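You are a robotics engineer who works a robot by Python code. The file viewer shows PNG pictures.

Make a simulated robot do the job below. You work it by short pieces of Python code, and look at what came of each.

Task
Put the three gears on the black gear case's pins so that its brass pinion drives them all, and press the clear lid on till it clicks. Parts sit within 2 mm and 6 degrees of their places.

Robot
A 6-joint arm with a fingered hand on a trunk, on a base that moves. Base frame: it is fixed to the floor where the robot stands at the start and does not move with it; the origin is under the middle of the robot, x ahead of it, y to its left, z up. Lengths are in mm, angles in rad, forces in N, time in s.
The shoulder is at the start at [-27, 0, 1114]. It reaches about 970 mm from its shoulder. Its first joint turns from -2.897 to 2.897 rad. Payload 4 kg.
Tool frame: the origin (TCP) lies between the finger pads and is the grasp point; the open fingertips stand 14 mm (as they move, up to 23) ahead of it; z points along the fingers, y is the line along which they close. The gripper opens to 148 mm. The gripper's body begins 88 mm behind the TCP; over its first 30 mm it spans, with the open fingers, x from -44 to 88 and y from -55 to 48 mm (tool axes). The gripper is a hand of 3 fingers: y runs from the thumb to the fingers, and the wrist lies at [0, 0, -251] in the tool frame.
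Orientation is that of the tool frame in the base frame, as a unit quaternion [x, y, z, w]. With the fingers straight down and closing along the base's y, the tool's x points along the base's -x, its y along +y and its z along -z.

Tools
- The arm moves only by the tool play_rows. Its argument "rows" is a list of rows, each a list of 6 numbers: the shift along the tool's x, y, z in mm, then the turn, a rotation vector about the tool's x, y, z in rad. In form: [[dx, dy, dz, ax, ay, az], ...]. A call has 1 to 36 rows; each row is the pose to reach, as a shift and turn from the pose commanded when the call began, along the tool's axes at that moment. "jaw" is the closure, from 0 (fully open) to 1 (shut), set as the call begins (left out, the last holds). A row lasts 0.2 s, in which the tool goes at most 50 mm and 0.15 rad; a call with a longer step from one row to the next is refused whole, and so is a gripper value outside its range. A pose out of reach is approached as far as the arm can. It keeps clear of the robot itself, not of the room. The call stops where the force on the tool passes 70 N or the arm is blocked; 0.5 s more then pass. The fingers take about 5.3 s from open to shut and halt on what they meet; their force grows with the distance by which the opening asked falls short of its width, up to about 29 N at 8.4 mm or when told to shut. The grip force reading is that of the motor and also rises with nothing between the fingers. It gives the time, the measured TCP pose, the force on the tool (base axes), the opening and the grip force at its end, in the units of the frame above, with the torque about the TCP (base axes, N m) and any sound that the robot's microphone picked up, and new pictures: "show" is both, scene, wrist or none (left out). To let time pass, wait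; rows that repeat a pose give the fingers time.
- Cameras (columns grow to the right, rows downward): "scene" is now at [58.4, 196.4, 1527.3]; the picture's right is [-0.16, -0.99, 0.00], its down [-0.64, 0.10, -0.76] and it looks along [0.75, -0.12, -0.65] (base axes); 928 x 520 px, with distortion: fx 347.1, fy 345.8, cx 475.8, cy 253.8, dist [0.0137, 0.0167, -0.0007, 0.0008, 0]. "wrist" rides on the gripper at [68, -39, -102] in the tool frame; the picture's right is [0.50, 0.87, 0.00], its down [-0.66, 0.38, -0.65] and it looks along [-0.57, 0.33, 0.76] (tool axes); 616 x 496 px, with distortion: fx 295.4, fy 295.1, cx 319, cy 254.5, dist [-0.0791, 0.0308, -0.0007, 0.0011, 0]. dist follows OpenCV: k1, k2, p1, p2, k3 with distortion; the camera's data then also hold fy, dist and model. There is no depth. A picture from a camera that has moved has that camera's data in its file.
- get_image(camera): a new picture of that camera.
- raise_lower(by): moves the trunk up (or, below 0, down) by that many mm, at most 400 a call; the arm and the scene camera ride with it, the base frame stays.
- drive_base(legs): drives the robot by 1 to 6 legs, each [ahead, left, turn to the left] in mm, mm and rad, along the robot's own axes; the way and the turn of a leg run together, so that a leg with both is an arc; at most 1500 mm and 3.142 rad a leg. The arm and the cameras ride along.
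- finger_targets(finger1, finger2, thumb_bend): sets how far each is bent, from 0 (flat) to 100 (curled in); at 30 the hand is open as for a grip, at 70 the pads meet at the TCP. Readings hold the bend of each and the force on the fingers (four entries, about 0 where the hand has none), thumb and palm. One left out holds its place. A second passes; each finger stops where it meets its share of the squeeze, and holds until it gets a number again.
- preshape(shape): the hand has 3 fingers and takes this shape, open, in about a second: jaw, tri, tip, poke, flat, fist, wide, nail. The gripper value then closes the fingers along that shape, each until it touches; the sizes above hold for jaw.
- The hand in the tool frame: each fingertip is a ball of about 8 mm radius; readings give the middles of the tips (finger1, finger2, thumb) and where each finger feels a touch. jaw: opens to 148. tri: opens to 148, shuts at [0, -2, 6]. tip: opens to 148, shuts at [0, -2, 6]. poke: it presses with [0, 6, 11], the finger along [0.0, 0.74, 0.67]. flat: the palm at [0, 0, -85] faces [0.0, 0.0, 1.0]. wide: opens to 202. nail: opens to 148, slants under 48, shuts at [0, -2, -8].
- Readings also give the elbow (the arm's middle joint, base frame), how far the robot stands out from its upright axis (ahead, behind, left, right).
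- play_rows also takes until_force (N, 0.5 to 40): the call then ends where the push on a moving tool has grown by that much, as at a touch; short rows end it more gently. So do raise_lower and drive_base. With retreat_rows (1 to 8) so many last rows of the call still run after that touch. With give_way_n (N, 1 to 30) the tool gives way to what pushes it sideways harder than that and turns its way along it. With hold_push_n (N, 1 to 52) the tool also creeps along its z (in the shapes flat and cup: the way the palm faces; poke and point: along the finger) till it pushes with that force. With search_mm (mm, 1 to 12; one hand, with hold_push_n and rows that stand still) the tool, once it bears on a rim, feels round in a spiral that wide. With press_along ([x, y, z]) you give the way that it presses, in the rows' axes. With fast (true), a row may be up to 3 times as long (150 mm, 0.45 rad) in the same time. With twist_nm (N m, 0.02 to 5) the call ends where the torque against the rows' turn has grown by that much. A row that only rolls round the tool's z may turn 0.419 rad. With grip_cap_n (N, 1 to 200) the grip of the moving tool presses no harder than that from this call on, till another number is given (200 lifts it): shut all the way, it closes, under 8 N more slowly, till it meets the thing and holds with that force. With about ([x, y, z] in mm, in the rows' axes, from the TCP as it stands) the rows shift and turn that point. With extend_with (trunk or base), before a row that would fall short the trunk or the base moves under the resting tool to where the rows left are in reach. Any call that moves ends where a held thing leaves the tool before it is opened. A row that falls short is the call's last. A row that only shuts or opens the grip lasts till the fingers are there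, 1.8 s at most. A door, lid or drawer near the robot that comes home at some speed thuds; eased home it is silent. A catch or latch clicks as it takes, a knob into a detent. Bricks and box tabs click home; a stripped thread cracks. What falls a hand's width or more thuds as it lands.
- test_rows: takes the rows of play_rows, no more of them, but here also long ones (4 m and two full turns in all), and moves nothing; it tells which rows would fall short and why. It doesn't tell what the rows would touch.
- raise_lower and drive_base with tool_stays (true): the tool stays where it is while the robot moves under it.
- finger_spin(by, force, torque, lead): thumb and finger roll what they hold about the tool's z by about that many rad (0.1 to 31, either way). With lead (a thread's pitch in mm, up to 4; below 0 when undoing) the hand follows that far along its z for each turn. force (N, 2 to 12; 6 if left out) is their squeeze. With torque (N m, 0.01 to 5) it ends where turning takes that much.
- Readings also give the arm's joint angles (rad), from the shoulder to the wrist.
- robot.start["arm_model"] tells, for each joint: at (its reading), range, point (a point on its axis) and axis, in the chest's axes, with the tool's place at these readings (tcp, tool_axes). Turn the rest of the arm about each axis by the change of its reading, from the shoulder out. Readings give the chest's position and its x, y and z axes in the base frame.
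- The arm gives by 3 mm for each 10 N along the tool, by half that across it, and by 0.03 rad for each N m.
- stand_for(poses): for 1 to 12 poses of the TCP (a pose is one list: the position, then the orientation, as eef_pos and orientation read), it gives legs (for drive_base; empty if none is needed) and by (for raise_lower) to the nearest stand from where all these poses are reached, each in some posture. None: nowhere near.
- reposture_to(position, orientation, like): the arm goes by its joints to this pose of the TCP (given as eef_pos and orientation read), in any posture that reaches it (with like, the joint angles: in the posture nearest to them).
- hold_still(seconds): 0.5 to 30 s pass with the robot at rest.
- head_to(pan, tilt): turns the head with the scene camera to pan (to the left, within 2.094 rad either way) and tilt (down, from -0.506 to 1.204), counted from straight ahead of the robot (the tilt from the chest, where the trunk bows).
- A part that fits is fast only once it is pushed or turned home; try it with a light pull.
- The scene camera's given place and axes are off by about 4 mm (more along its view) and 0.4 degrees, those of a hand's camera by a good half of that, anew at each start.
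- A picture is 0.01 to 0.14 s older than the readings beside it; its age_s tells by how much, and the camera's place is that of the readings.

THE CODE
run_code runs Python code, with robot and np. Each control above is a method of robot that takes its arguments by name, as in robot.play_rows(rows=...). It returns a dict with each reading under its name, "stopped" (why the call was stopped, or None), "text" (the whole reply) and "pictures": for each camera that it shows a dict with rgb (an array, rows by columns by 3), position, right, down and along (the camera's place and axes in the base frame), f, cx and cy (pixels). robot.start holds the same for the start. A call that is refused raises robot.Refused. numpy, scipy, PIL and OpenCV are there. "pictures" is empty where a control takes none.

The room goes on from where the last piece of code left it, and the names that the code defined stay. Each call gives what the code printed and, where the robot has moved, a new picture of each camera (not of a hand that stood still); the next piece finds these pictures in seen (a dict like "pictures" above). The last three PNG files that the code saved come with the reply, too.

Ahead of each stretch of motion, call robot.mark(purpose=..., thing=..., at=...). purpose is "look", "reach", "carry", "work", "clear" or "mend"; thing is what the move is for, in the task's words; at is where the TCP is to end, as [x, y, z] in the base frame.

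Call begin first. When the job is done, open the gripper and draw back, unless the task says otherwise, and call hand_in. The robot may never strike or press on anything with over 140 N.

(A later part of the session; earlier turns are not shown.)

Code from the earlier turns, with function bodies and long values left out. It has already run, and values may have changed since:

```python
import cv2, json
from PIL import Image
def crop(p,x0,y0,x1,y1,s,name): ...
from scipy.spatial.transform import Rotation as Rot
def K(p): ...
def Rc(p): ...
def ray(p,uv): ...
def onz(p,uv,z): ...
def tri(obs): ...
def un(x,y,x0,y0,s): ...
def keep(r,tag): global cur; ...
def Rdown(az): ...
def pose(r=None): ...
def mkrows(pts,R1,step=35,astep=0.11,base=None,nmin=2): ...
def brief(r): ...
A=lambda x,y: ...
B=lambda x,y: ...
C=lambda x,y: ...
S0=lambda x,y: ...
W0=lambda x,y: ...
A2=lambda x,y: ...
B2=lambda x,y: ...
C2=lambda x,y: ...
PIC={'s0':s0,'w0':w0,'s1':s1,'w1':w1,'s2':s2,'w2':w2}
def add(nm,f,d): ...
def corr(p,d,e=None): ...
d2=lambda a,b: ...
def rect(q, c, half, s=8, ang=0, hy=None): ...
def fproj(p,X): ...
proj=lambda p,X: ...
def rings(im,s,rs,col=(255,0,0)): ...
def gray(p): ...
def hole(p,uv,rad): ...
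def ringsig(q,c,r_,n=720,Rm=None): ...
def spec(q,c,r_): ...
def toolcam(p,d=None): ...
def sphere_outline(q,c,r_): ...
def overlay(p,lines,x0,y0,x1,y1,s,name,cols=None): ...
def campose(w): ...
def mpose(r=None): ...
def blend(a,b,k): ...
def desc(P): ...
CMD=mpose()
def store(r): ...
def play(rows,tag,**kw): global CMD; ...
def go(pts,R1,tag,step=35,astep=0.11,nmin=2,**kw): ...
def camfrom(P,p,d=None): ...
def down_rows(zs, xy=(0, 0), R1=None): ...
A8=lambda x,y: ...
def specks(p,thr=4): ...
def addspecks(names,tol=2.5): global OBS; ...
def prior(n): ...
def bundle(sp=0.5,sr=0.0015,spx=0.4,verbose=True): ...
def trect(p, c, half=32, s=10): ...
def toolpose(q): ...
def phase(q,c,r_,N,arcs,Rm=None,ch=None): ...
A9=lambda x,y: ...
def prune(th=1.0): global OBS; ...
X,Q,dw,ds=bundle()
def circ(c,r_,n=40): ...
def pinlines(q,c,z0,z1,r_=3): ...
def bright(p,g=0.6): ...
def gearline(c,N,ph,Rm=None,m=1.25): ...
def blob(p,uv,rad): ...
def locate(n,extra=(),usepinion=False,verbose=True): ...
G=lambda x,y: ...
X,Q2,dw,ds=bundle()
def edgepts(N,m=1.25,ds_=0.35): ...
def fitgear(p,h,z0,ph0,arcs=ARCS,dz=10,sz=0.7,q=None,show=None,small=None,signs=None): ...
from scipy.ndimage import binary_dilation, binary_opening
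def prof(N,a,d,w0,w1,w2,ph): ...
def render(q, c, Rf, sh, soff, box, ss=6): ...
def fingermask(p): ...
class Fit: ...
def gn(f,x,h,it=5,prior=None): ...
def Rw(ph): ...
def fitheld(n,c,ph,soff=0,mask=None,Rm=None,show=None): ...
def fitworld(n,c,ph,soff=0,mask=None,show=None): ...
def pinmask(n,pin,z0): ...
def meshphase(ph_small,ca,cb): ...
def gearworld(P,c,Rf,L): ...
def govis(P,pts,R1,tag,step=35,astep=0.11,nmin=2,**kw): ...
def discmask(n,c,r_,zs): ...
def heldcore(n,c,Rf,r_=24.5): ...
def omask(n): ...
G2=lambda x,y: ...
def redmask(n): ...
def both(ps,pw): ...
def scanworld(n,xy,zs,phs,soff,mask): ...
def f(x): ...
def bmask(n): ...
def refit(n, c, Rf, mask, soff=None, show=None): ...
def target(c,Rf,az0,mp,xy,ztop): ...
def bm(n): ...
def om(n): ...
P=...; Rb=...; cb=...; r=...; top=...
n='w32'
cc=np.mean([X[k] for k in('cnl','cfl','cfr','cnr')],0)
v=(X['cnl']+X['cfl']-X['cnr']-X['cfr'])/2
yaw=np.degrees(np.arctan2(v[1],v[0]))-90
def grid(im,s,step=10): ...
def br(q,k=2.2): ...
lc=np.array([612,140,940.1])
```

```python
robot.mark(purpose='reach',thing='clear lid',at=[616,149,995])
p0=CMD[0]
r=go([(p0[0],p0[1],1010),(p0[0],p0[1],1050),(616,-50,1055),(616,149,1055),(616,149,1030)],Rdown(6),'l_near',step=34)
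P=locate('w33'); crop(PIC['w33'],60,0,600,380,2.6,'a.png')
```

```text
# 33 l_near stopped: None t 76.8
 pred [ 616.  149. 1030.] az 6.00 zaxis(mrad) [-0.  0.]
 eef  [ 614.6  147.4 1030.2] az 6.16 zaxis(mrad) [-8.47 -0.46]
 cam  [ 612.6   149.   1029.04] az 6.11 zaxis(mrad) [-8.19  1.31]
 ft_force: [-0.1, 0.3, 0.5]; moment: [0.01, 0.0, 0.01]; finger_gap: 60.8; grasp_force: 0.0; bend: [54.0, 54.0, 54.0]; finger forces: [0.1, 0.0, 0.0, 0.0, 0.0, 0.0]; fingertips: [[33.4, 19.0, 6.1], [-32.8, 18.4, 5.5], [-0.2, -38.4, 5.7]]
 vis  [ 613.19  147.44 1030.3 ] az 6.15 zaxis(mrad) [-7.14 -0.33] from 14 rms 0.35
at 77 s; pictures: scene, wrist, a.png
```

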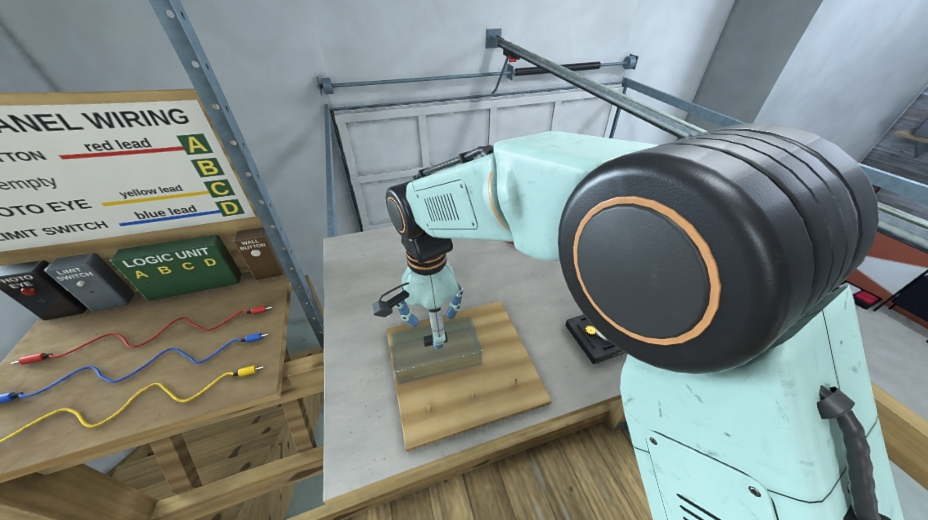

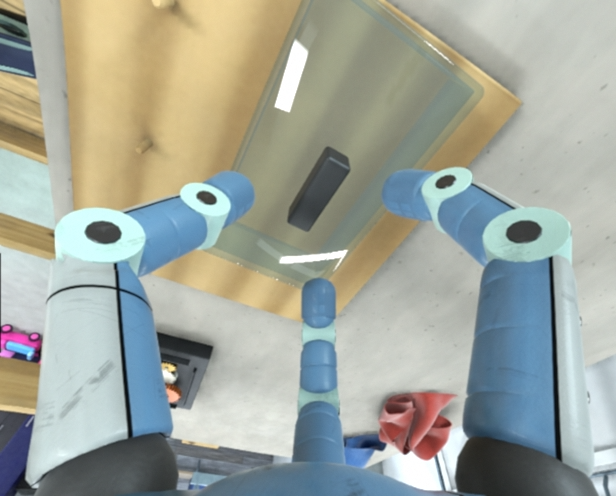

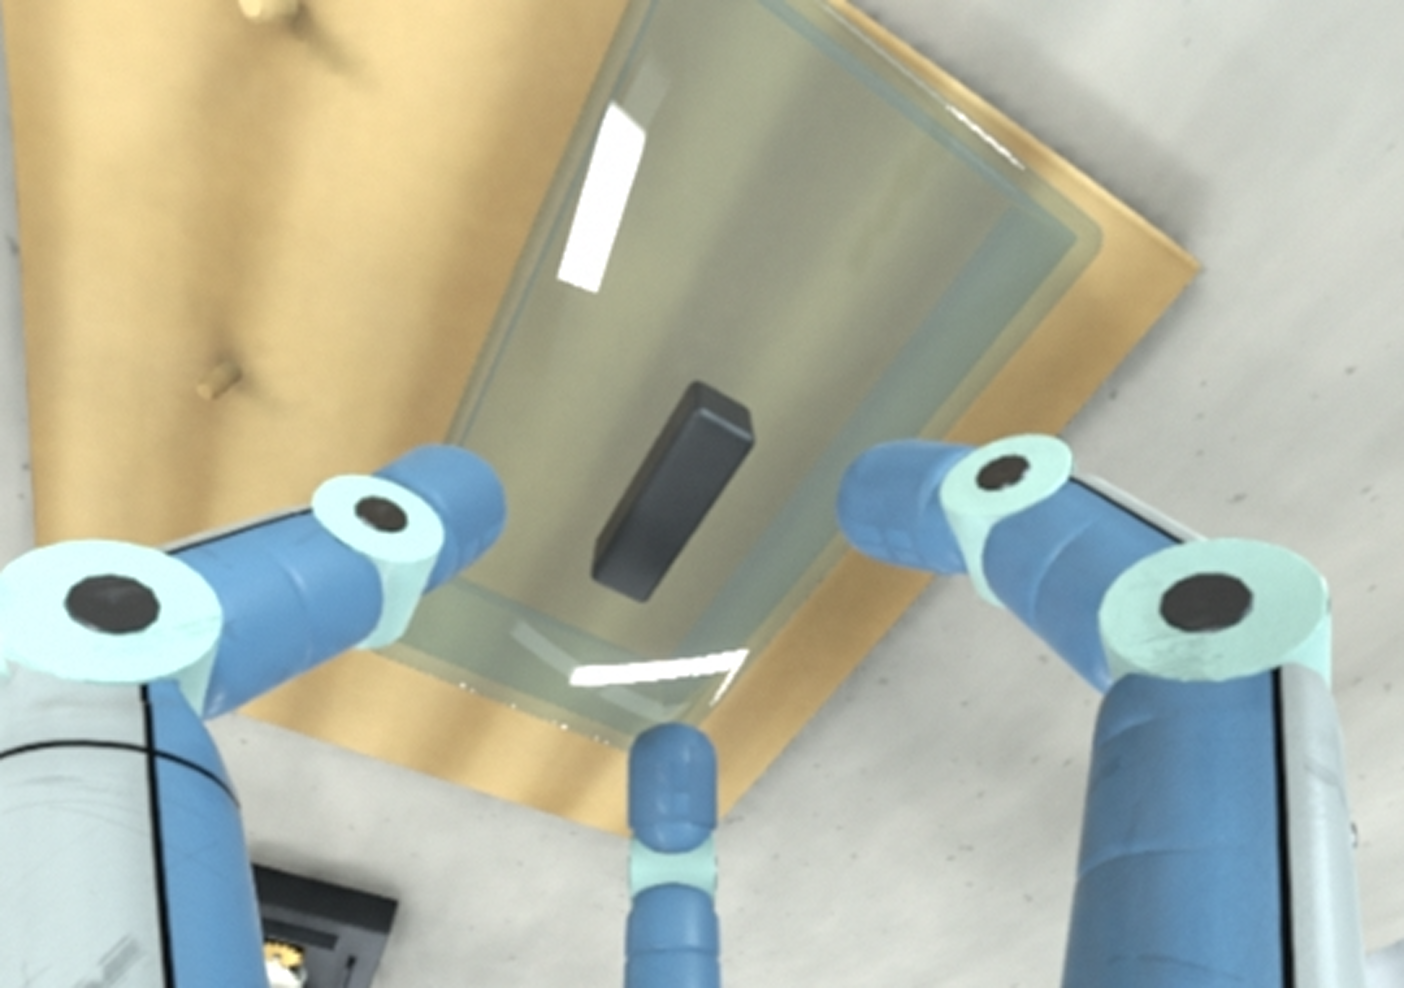

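```python
LID=dict(x=611.2,y=148.7,z=940.1,yaw=6.0,a=44.,b=80.3,H=43.,t=3.,tt=3.,ha=6.,hb=21.,hh=15.)
def lidsegs(m):
    # lid frame: origin at bottom centre, x across (far +), y along (left +), z up
    a,b,H,t,tt,ha,hb,hh=[m[k] for k in('a','b','H','t','tt','ha','hb','hh')]; S_={}
    for nm,(p,q_,z) in dict(to=(a,b,H),bo=(a,b,0),ti=(a-t,b-t,H-tt),bi=(a-t,b-t,0),ht=(ha,hb,H+hh),hb=(ha,hb,H)).items():
        S_[nm+'F']=([p,-q_,z],[p,q_,z]);S_[nm+'N']=([-p,-q_,z],[-p,q_,z]);S_[nm+'L']=([-p,q_,z],[p,q_,z]);S_[nm+'R']=([-p,-q_,z],[p,-q_,z])
    return {k:np.array(v,float) for k,v in S_.items()}
def lidpose(m): return np.array([m['x'],m['y'],m['z']]),Rot.from_rotvec([0,0,np.radians(m['yaw'])])
COL=dict(to=(255,0,0),bo=(255,0,255),ti=(0,160,0),bi=(0,0,255),ht=(255,255,0),hb=(0,255,255))
def drawsegs(q,segs,PZ,box,s,name=None,col=COL):
    L=[];cs=[]
    for k,(a,b) in segs.items():
        for i in range(0,12,2):
            Pw=PZ[0]+PZ[1].apply(a+np.outer(np.linspace(i/11,(i+1)/11,4),b-a)); Xc=(Pw-q['position'])@Rc(q)
            if (Xc[:,2]>20).all() and (np.hypot(Xc[:,0],Xc[:,1])/Xc[:,2]<1.6).all(): L.append(proj(q,Pw)); cs.append(col[k[:2]])
    return overlay(q,L,*box,s,name,cs)
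P=locate('w33',extra=[(X['bfl'],un(1202,267,60,0,2.6))])
drawsegs(Q['w33'],lidsegs(LID),lidpose(LID),(170,0,510,310),4,'a.png')
drawsegs(Q['w5'],lidsegs(LID),lidpose(LID),(340,140,616,380),5,'b.png')
drawsegs(Q['w2'],lidsegs(LID),lidpose(LID),(410,0,616,160),6,'c.png');
```

```text
vis  [ 613.31  147.07 1030.02] az 6.18 zaxis(mrad) [-6.81 -0.36] from 14 rms 0.36
at 77 s; pictures: a.png, b.png, c.png
```

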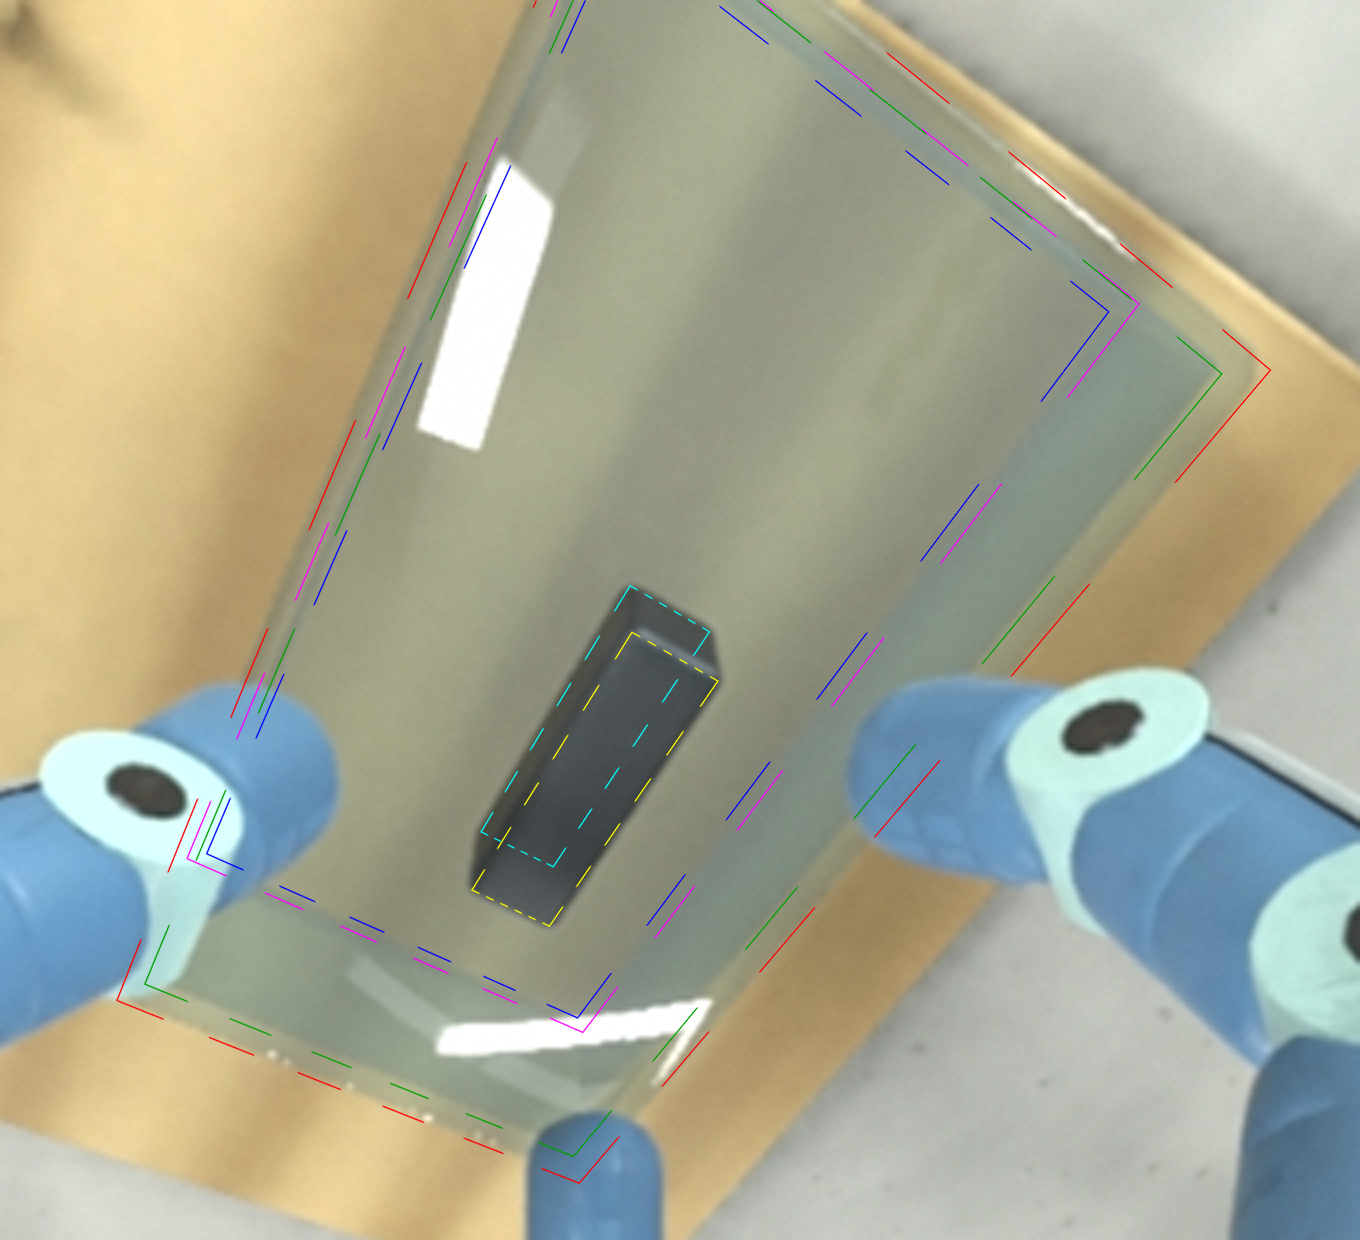

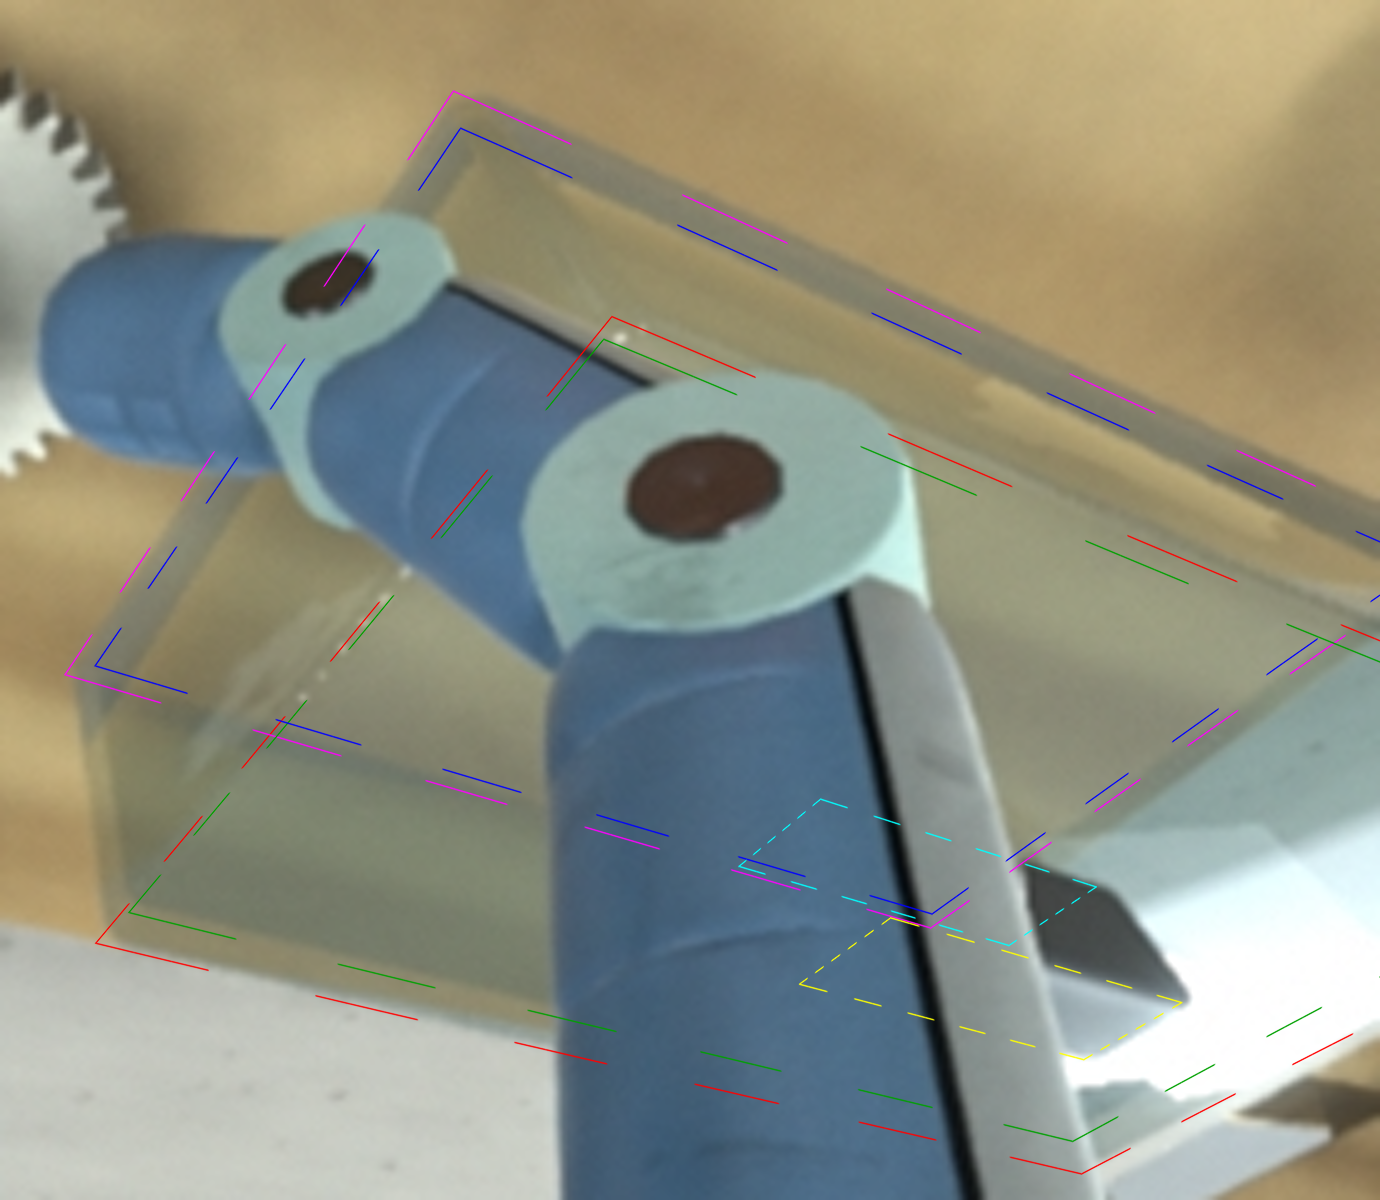

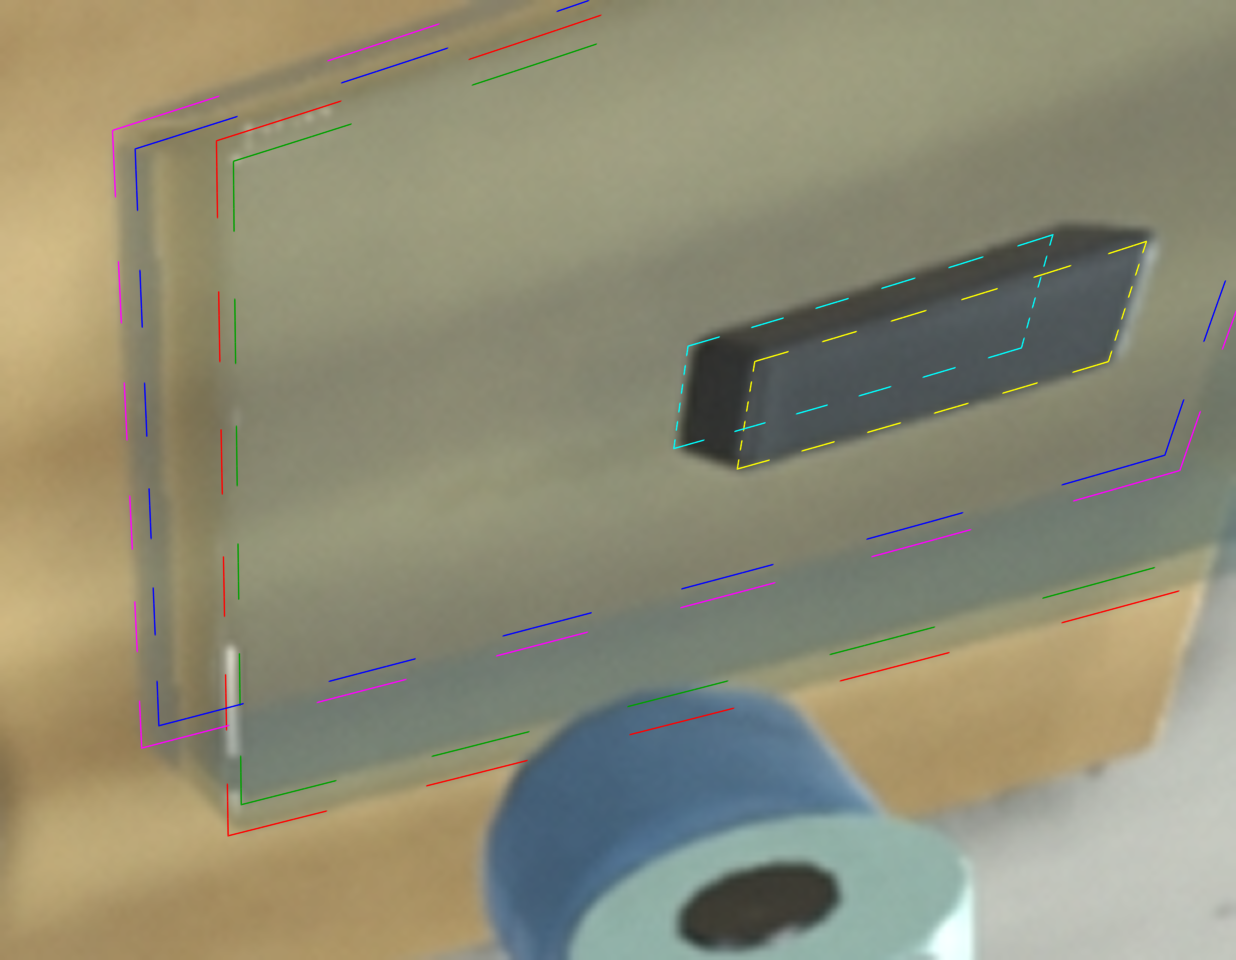

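```python
R1=Rdown(6); t=np.array([610.9,149.2,994.8])-R1.apply([0.5,-4.8,0]); d=t-P[0]; D=-d[2]; print(t,d)
Rt=CMD[1]*Rot.from_rotvec((P[1].inv()*R1).as_rotvec()*0.6)
robot.mark(purpose='reach',thing='clear lid',at=[float(v) for v in t])
r=play(down_rows([2,6,11,16,21,26,D-5,D-2.5,D-1,D],d[:2],Rt),'l_down',until_force=3,jaw=0.73)
P=locate('w34')
drawsegs(Q['w34'],lidsegs(LID),lidpose(LID),(140,0,580,380),3.2,'a.png');
```

```text
[615.73 149.2  994.8 ] [  2.42   2.13 -35.22]
# 34 l_down stopped: None t 79.1
 pred [617.7  150.89 994.67] az 5.93 zaxis(mrad) [1.59 0.34]
 eef  [616.5 148.6 995.2] az 6.16 zaxis(mrad) [2.82 0.15]
 cam  [614.88 152.13 995.14] az 6.21 zaxis(mrad) [ 1.33 -1.22]
 ft_force: [-0.6, 0.5, 1.6]; moment: [0.03, 0.02, -0.02]; finger_gap: 40.7; grasp_force: 0.0; bend: [59.0, 59.0, 59.0]; finger forces: [0.0, 0.0, 0.0, 0.0, 1.3, 0.0]; fingertips: [[25.6, 14.3, 6.4], [-24.8, 14.1, 4.2], [0.0, -27.8, 6.2]]; touch: [-, -, [0.7, -29.4, 14.6]]
 vis  [615.37 148.94 994.7 ] az 6.23 zaxis(mrad) [ 2.78 -0.49] from 10 rms 0.47
at 79 s; pictures: scene, wrist, a.png
```

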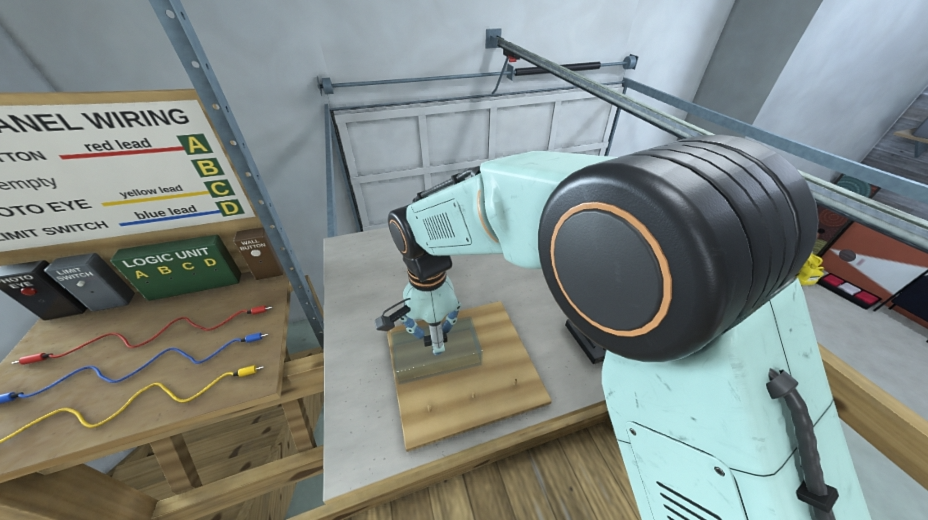

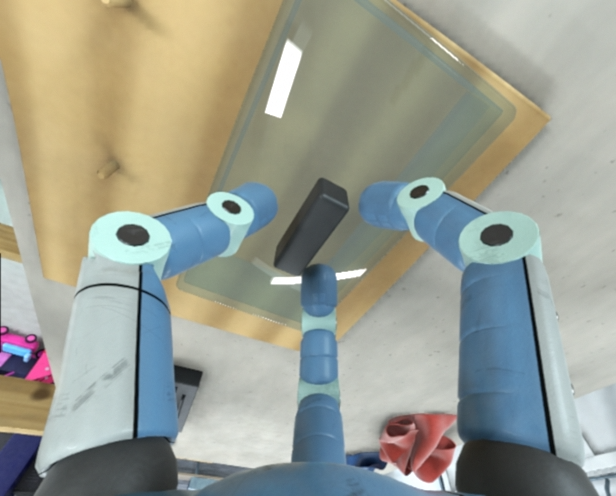

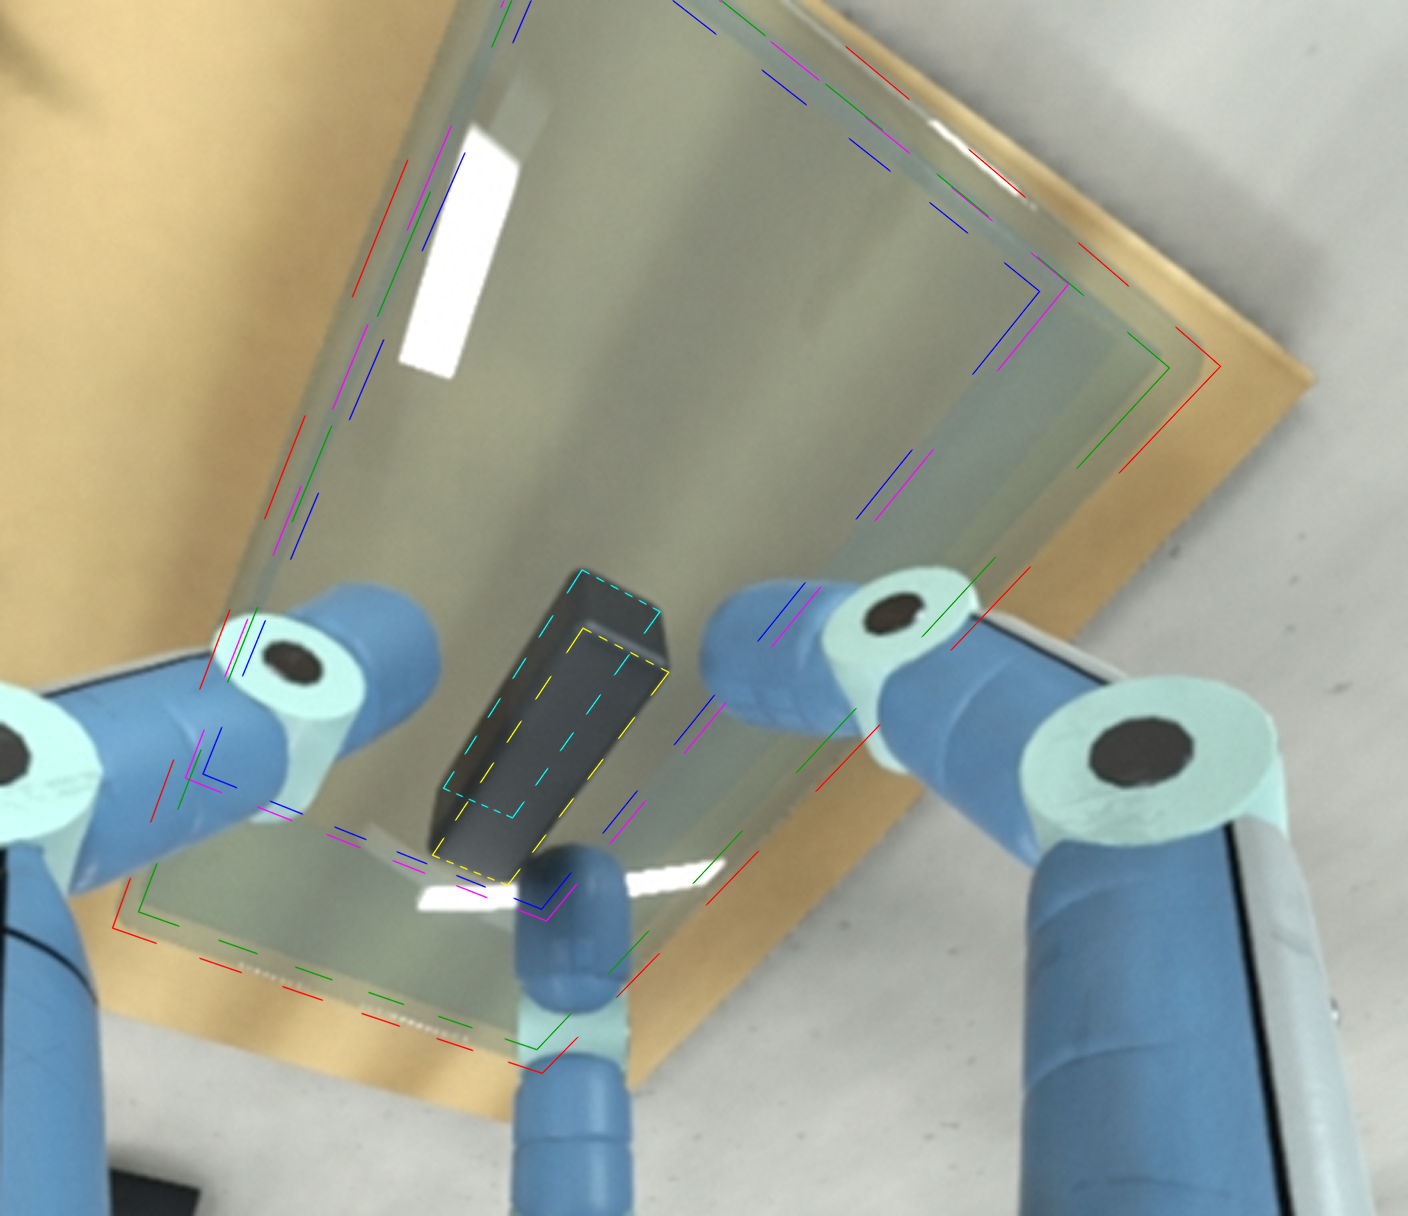

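```python
r=play([[0,0,-0.4,0,0,0]]*2,'l_grip',jaw=1.0,grip_cap_n=15)
P=locate('w35')
drawsegs(Q['w35'],lidsegs(LID),lidpose(LID),(140,0,580,380),3.2,'a.png');
```

```text
# 35 l_grip stopped: None t 81.8
 pred [617.09 150.73 995.22] az 6.01 zaxis(mrad) [1.73 0.08]
 eef  [616.2 149.8 997.3] az 6.16 zaxis(mrad) [0. 0.]
 cam  [615.06 152.69 995.24] az 6.22 zaxis(mrad) [ 0.1  -0.62]
 ft_force: [0.3, 1.0, 1.7]; moment: [0.02, 0.06, 0.0]; finger_gap: 15.1; grasp_force: 15.6; bend: [70.0, 70.0, 64.0]; finger forces: [11.6, 8.1, 0.1, 0.0, 16.3, 0.0]; fingertips: [[5.3, 6.8, 4.6], [-8.0, 7.0, 3.1], [-0.4, -16.5, 4.6]]; touch: [[5.3, 2.3, 5.1], [-7.6, 3.0, 3.2], [-0.1, -12.5, 4.4]]
 vis  [615.72 149.61 995.23] az 6.23 zaxis(mrad) [-0.41 -1.3 ] from 12 rms 0.3
at 82 s; pictures: scene, wrist, a.png
```

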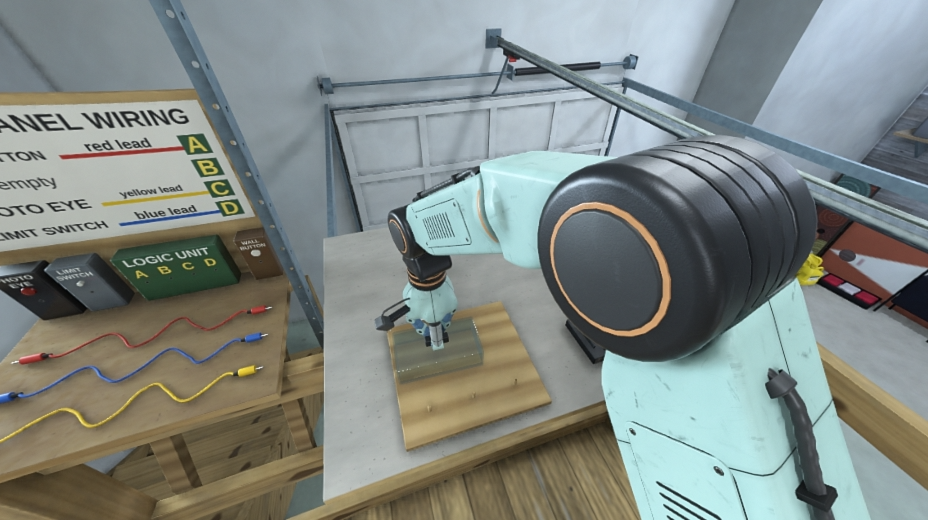

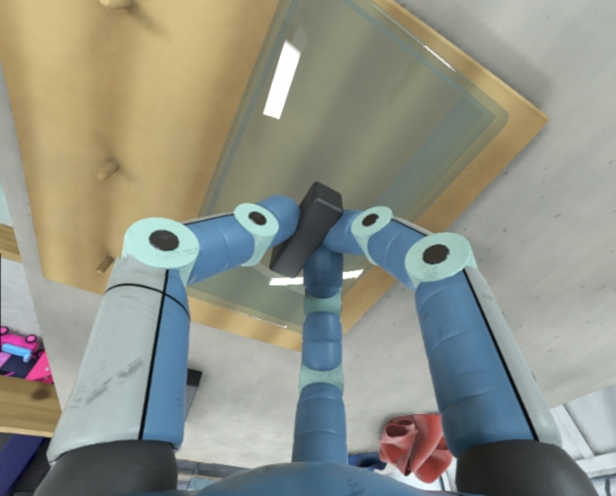

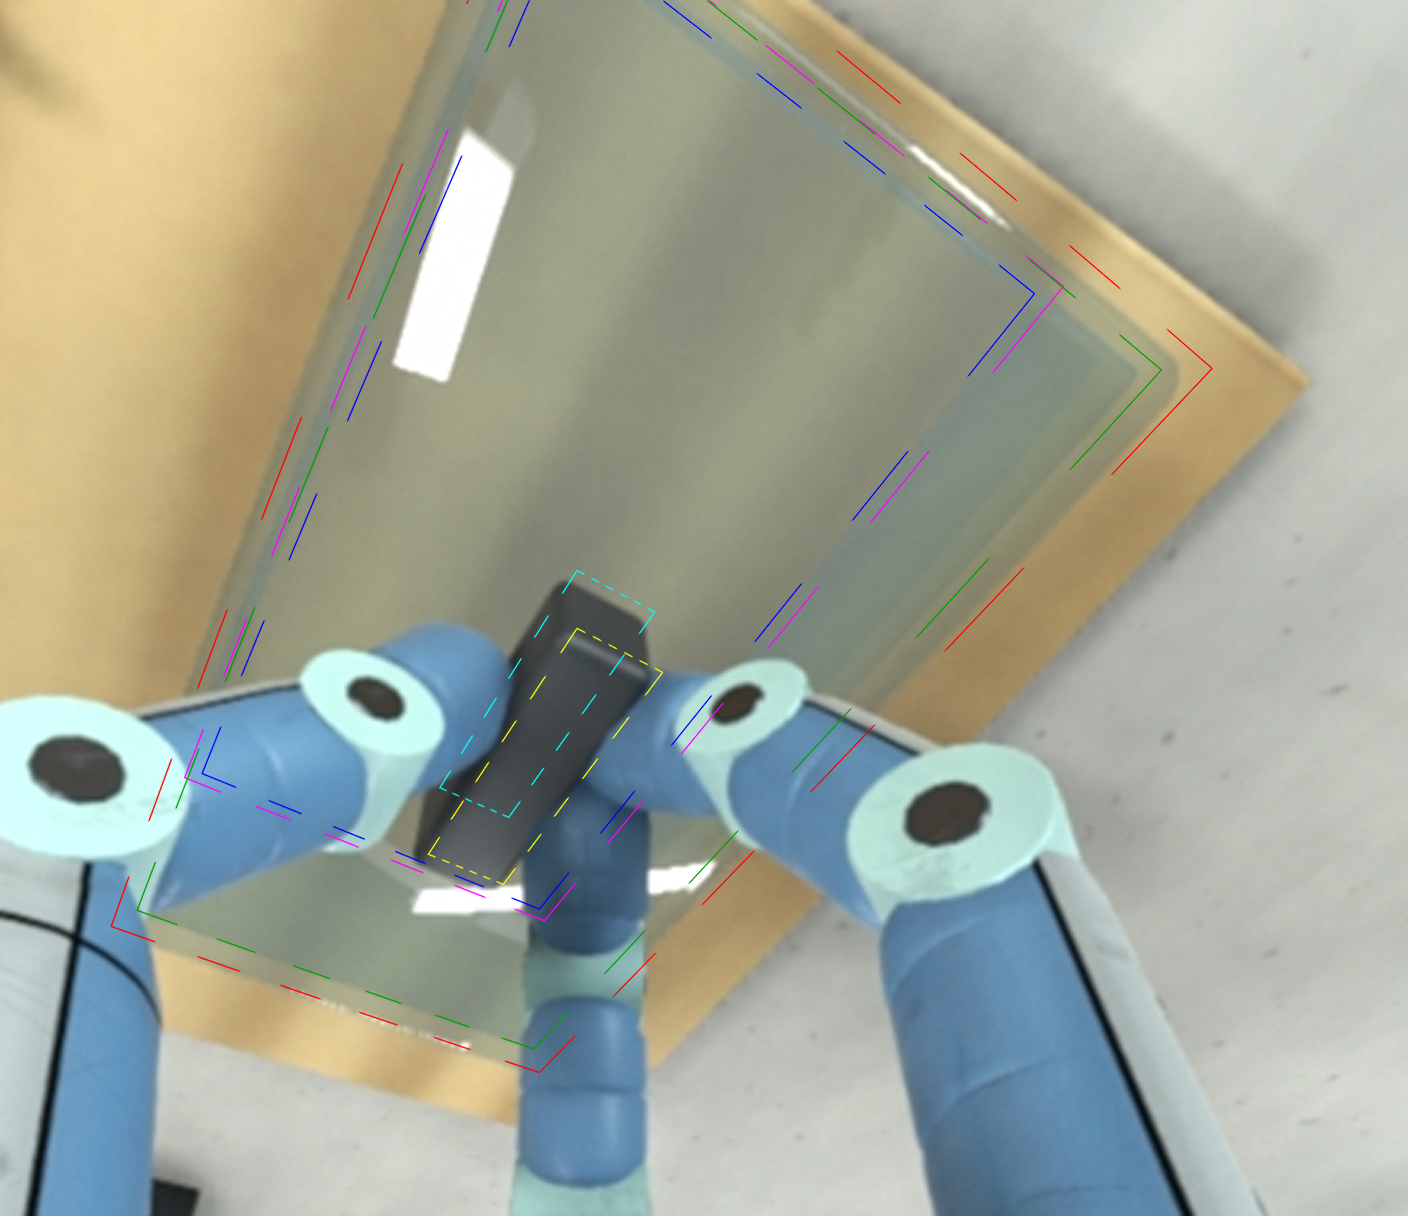

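```python
R1=Rdown(11.6); t=np.array([618.5,-227.6,1048])-R1.apply([-2.3,-6.0,0]); print(t)
robot.mark(purpose='carry',thing='clear lid',at=[float(t[0]),float(t[1]),1002])
p0=CMD[0]
r=go([(p0[0],p0[1],1060),(620,-40,1062),(t[0],t[1],1060),t],R1,'l_carry',step=26)
P=locate('w36')
LID2=dict(LID); LID2.update(x=618.5,y=-227.6,z=993,yaw=11.6)
drawsegs(Q['w36'],lidsegs(LID2),lidpose(LID2),(140,0,580,380),3.2,'a.png'); crop(PIC['w36'],140,0,580,380,3.2,'b.png'); crop(PIC['s36'],555,255,695,370,9,'c.png')
```

```text
[ 623.91 -224.14 1048.  ]
# 36 l_carry stopped: None t 87.2
 pred [ 623.91 -224.14 1048.  ] az 11.60 zaxis(mrad) [0. 0.]
 eef  [ 625.2 -224.9 1046.8] az 11.28 zaxis(mrad) [ 0.28 -2.82]
 cam  [ 624.88 -223.76 1047.24] az 11.30 zaxis(mrad) [-0.21 -0.84]
 ft_force: [0.0, -0.2, -1.5]; moment: [0.02, 0.01, -0.01]; finger_gap: 14.7; grasp_force: 15.3; bend: [70.0, 70.0, 64.0]; finger forces: [12.3, 8.9, 0.0, 0.1, 20.3, 0.0]; fingertips: [[5.2, 5.3, 5.8], [-8.6, 5.1, 3.6], [-0.1, -19.0, 5.4]]; touch: [[5.3, 0.0, 6.6], [-8.4, 0.1, 5.7], [-0.7, -14.1, 6.0]]
 vis  [ 624.11 -224.86 1047.76] az 11.25 zaxis(mrad) [ 0.55 -2.45] from 21 rms 0.3
at 87 s; pictures: scene, wrist, a.png, b.png, c.png
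```

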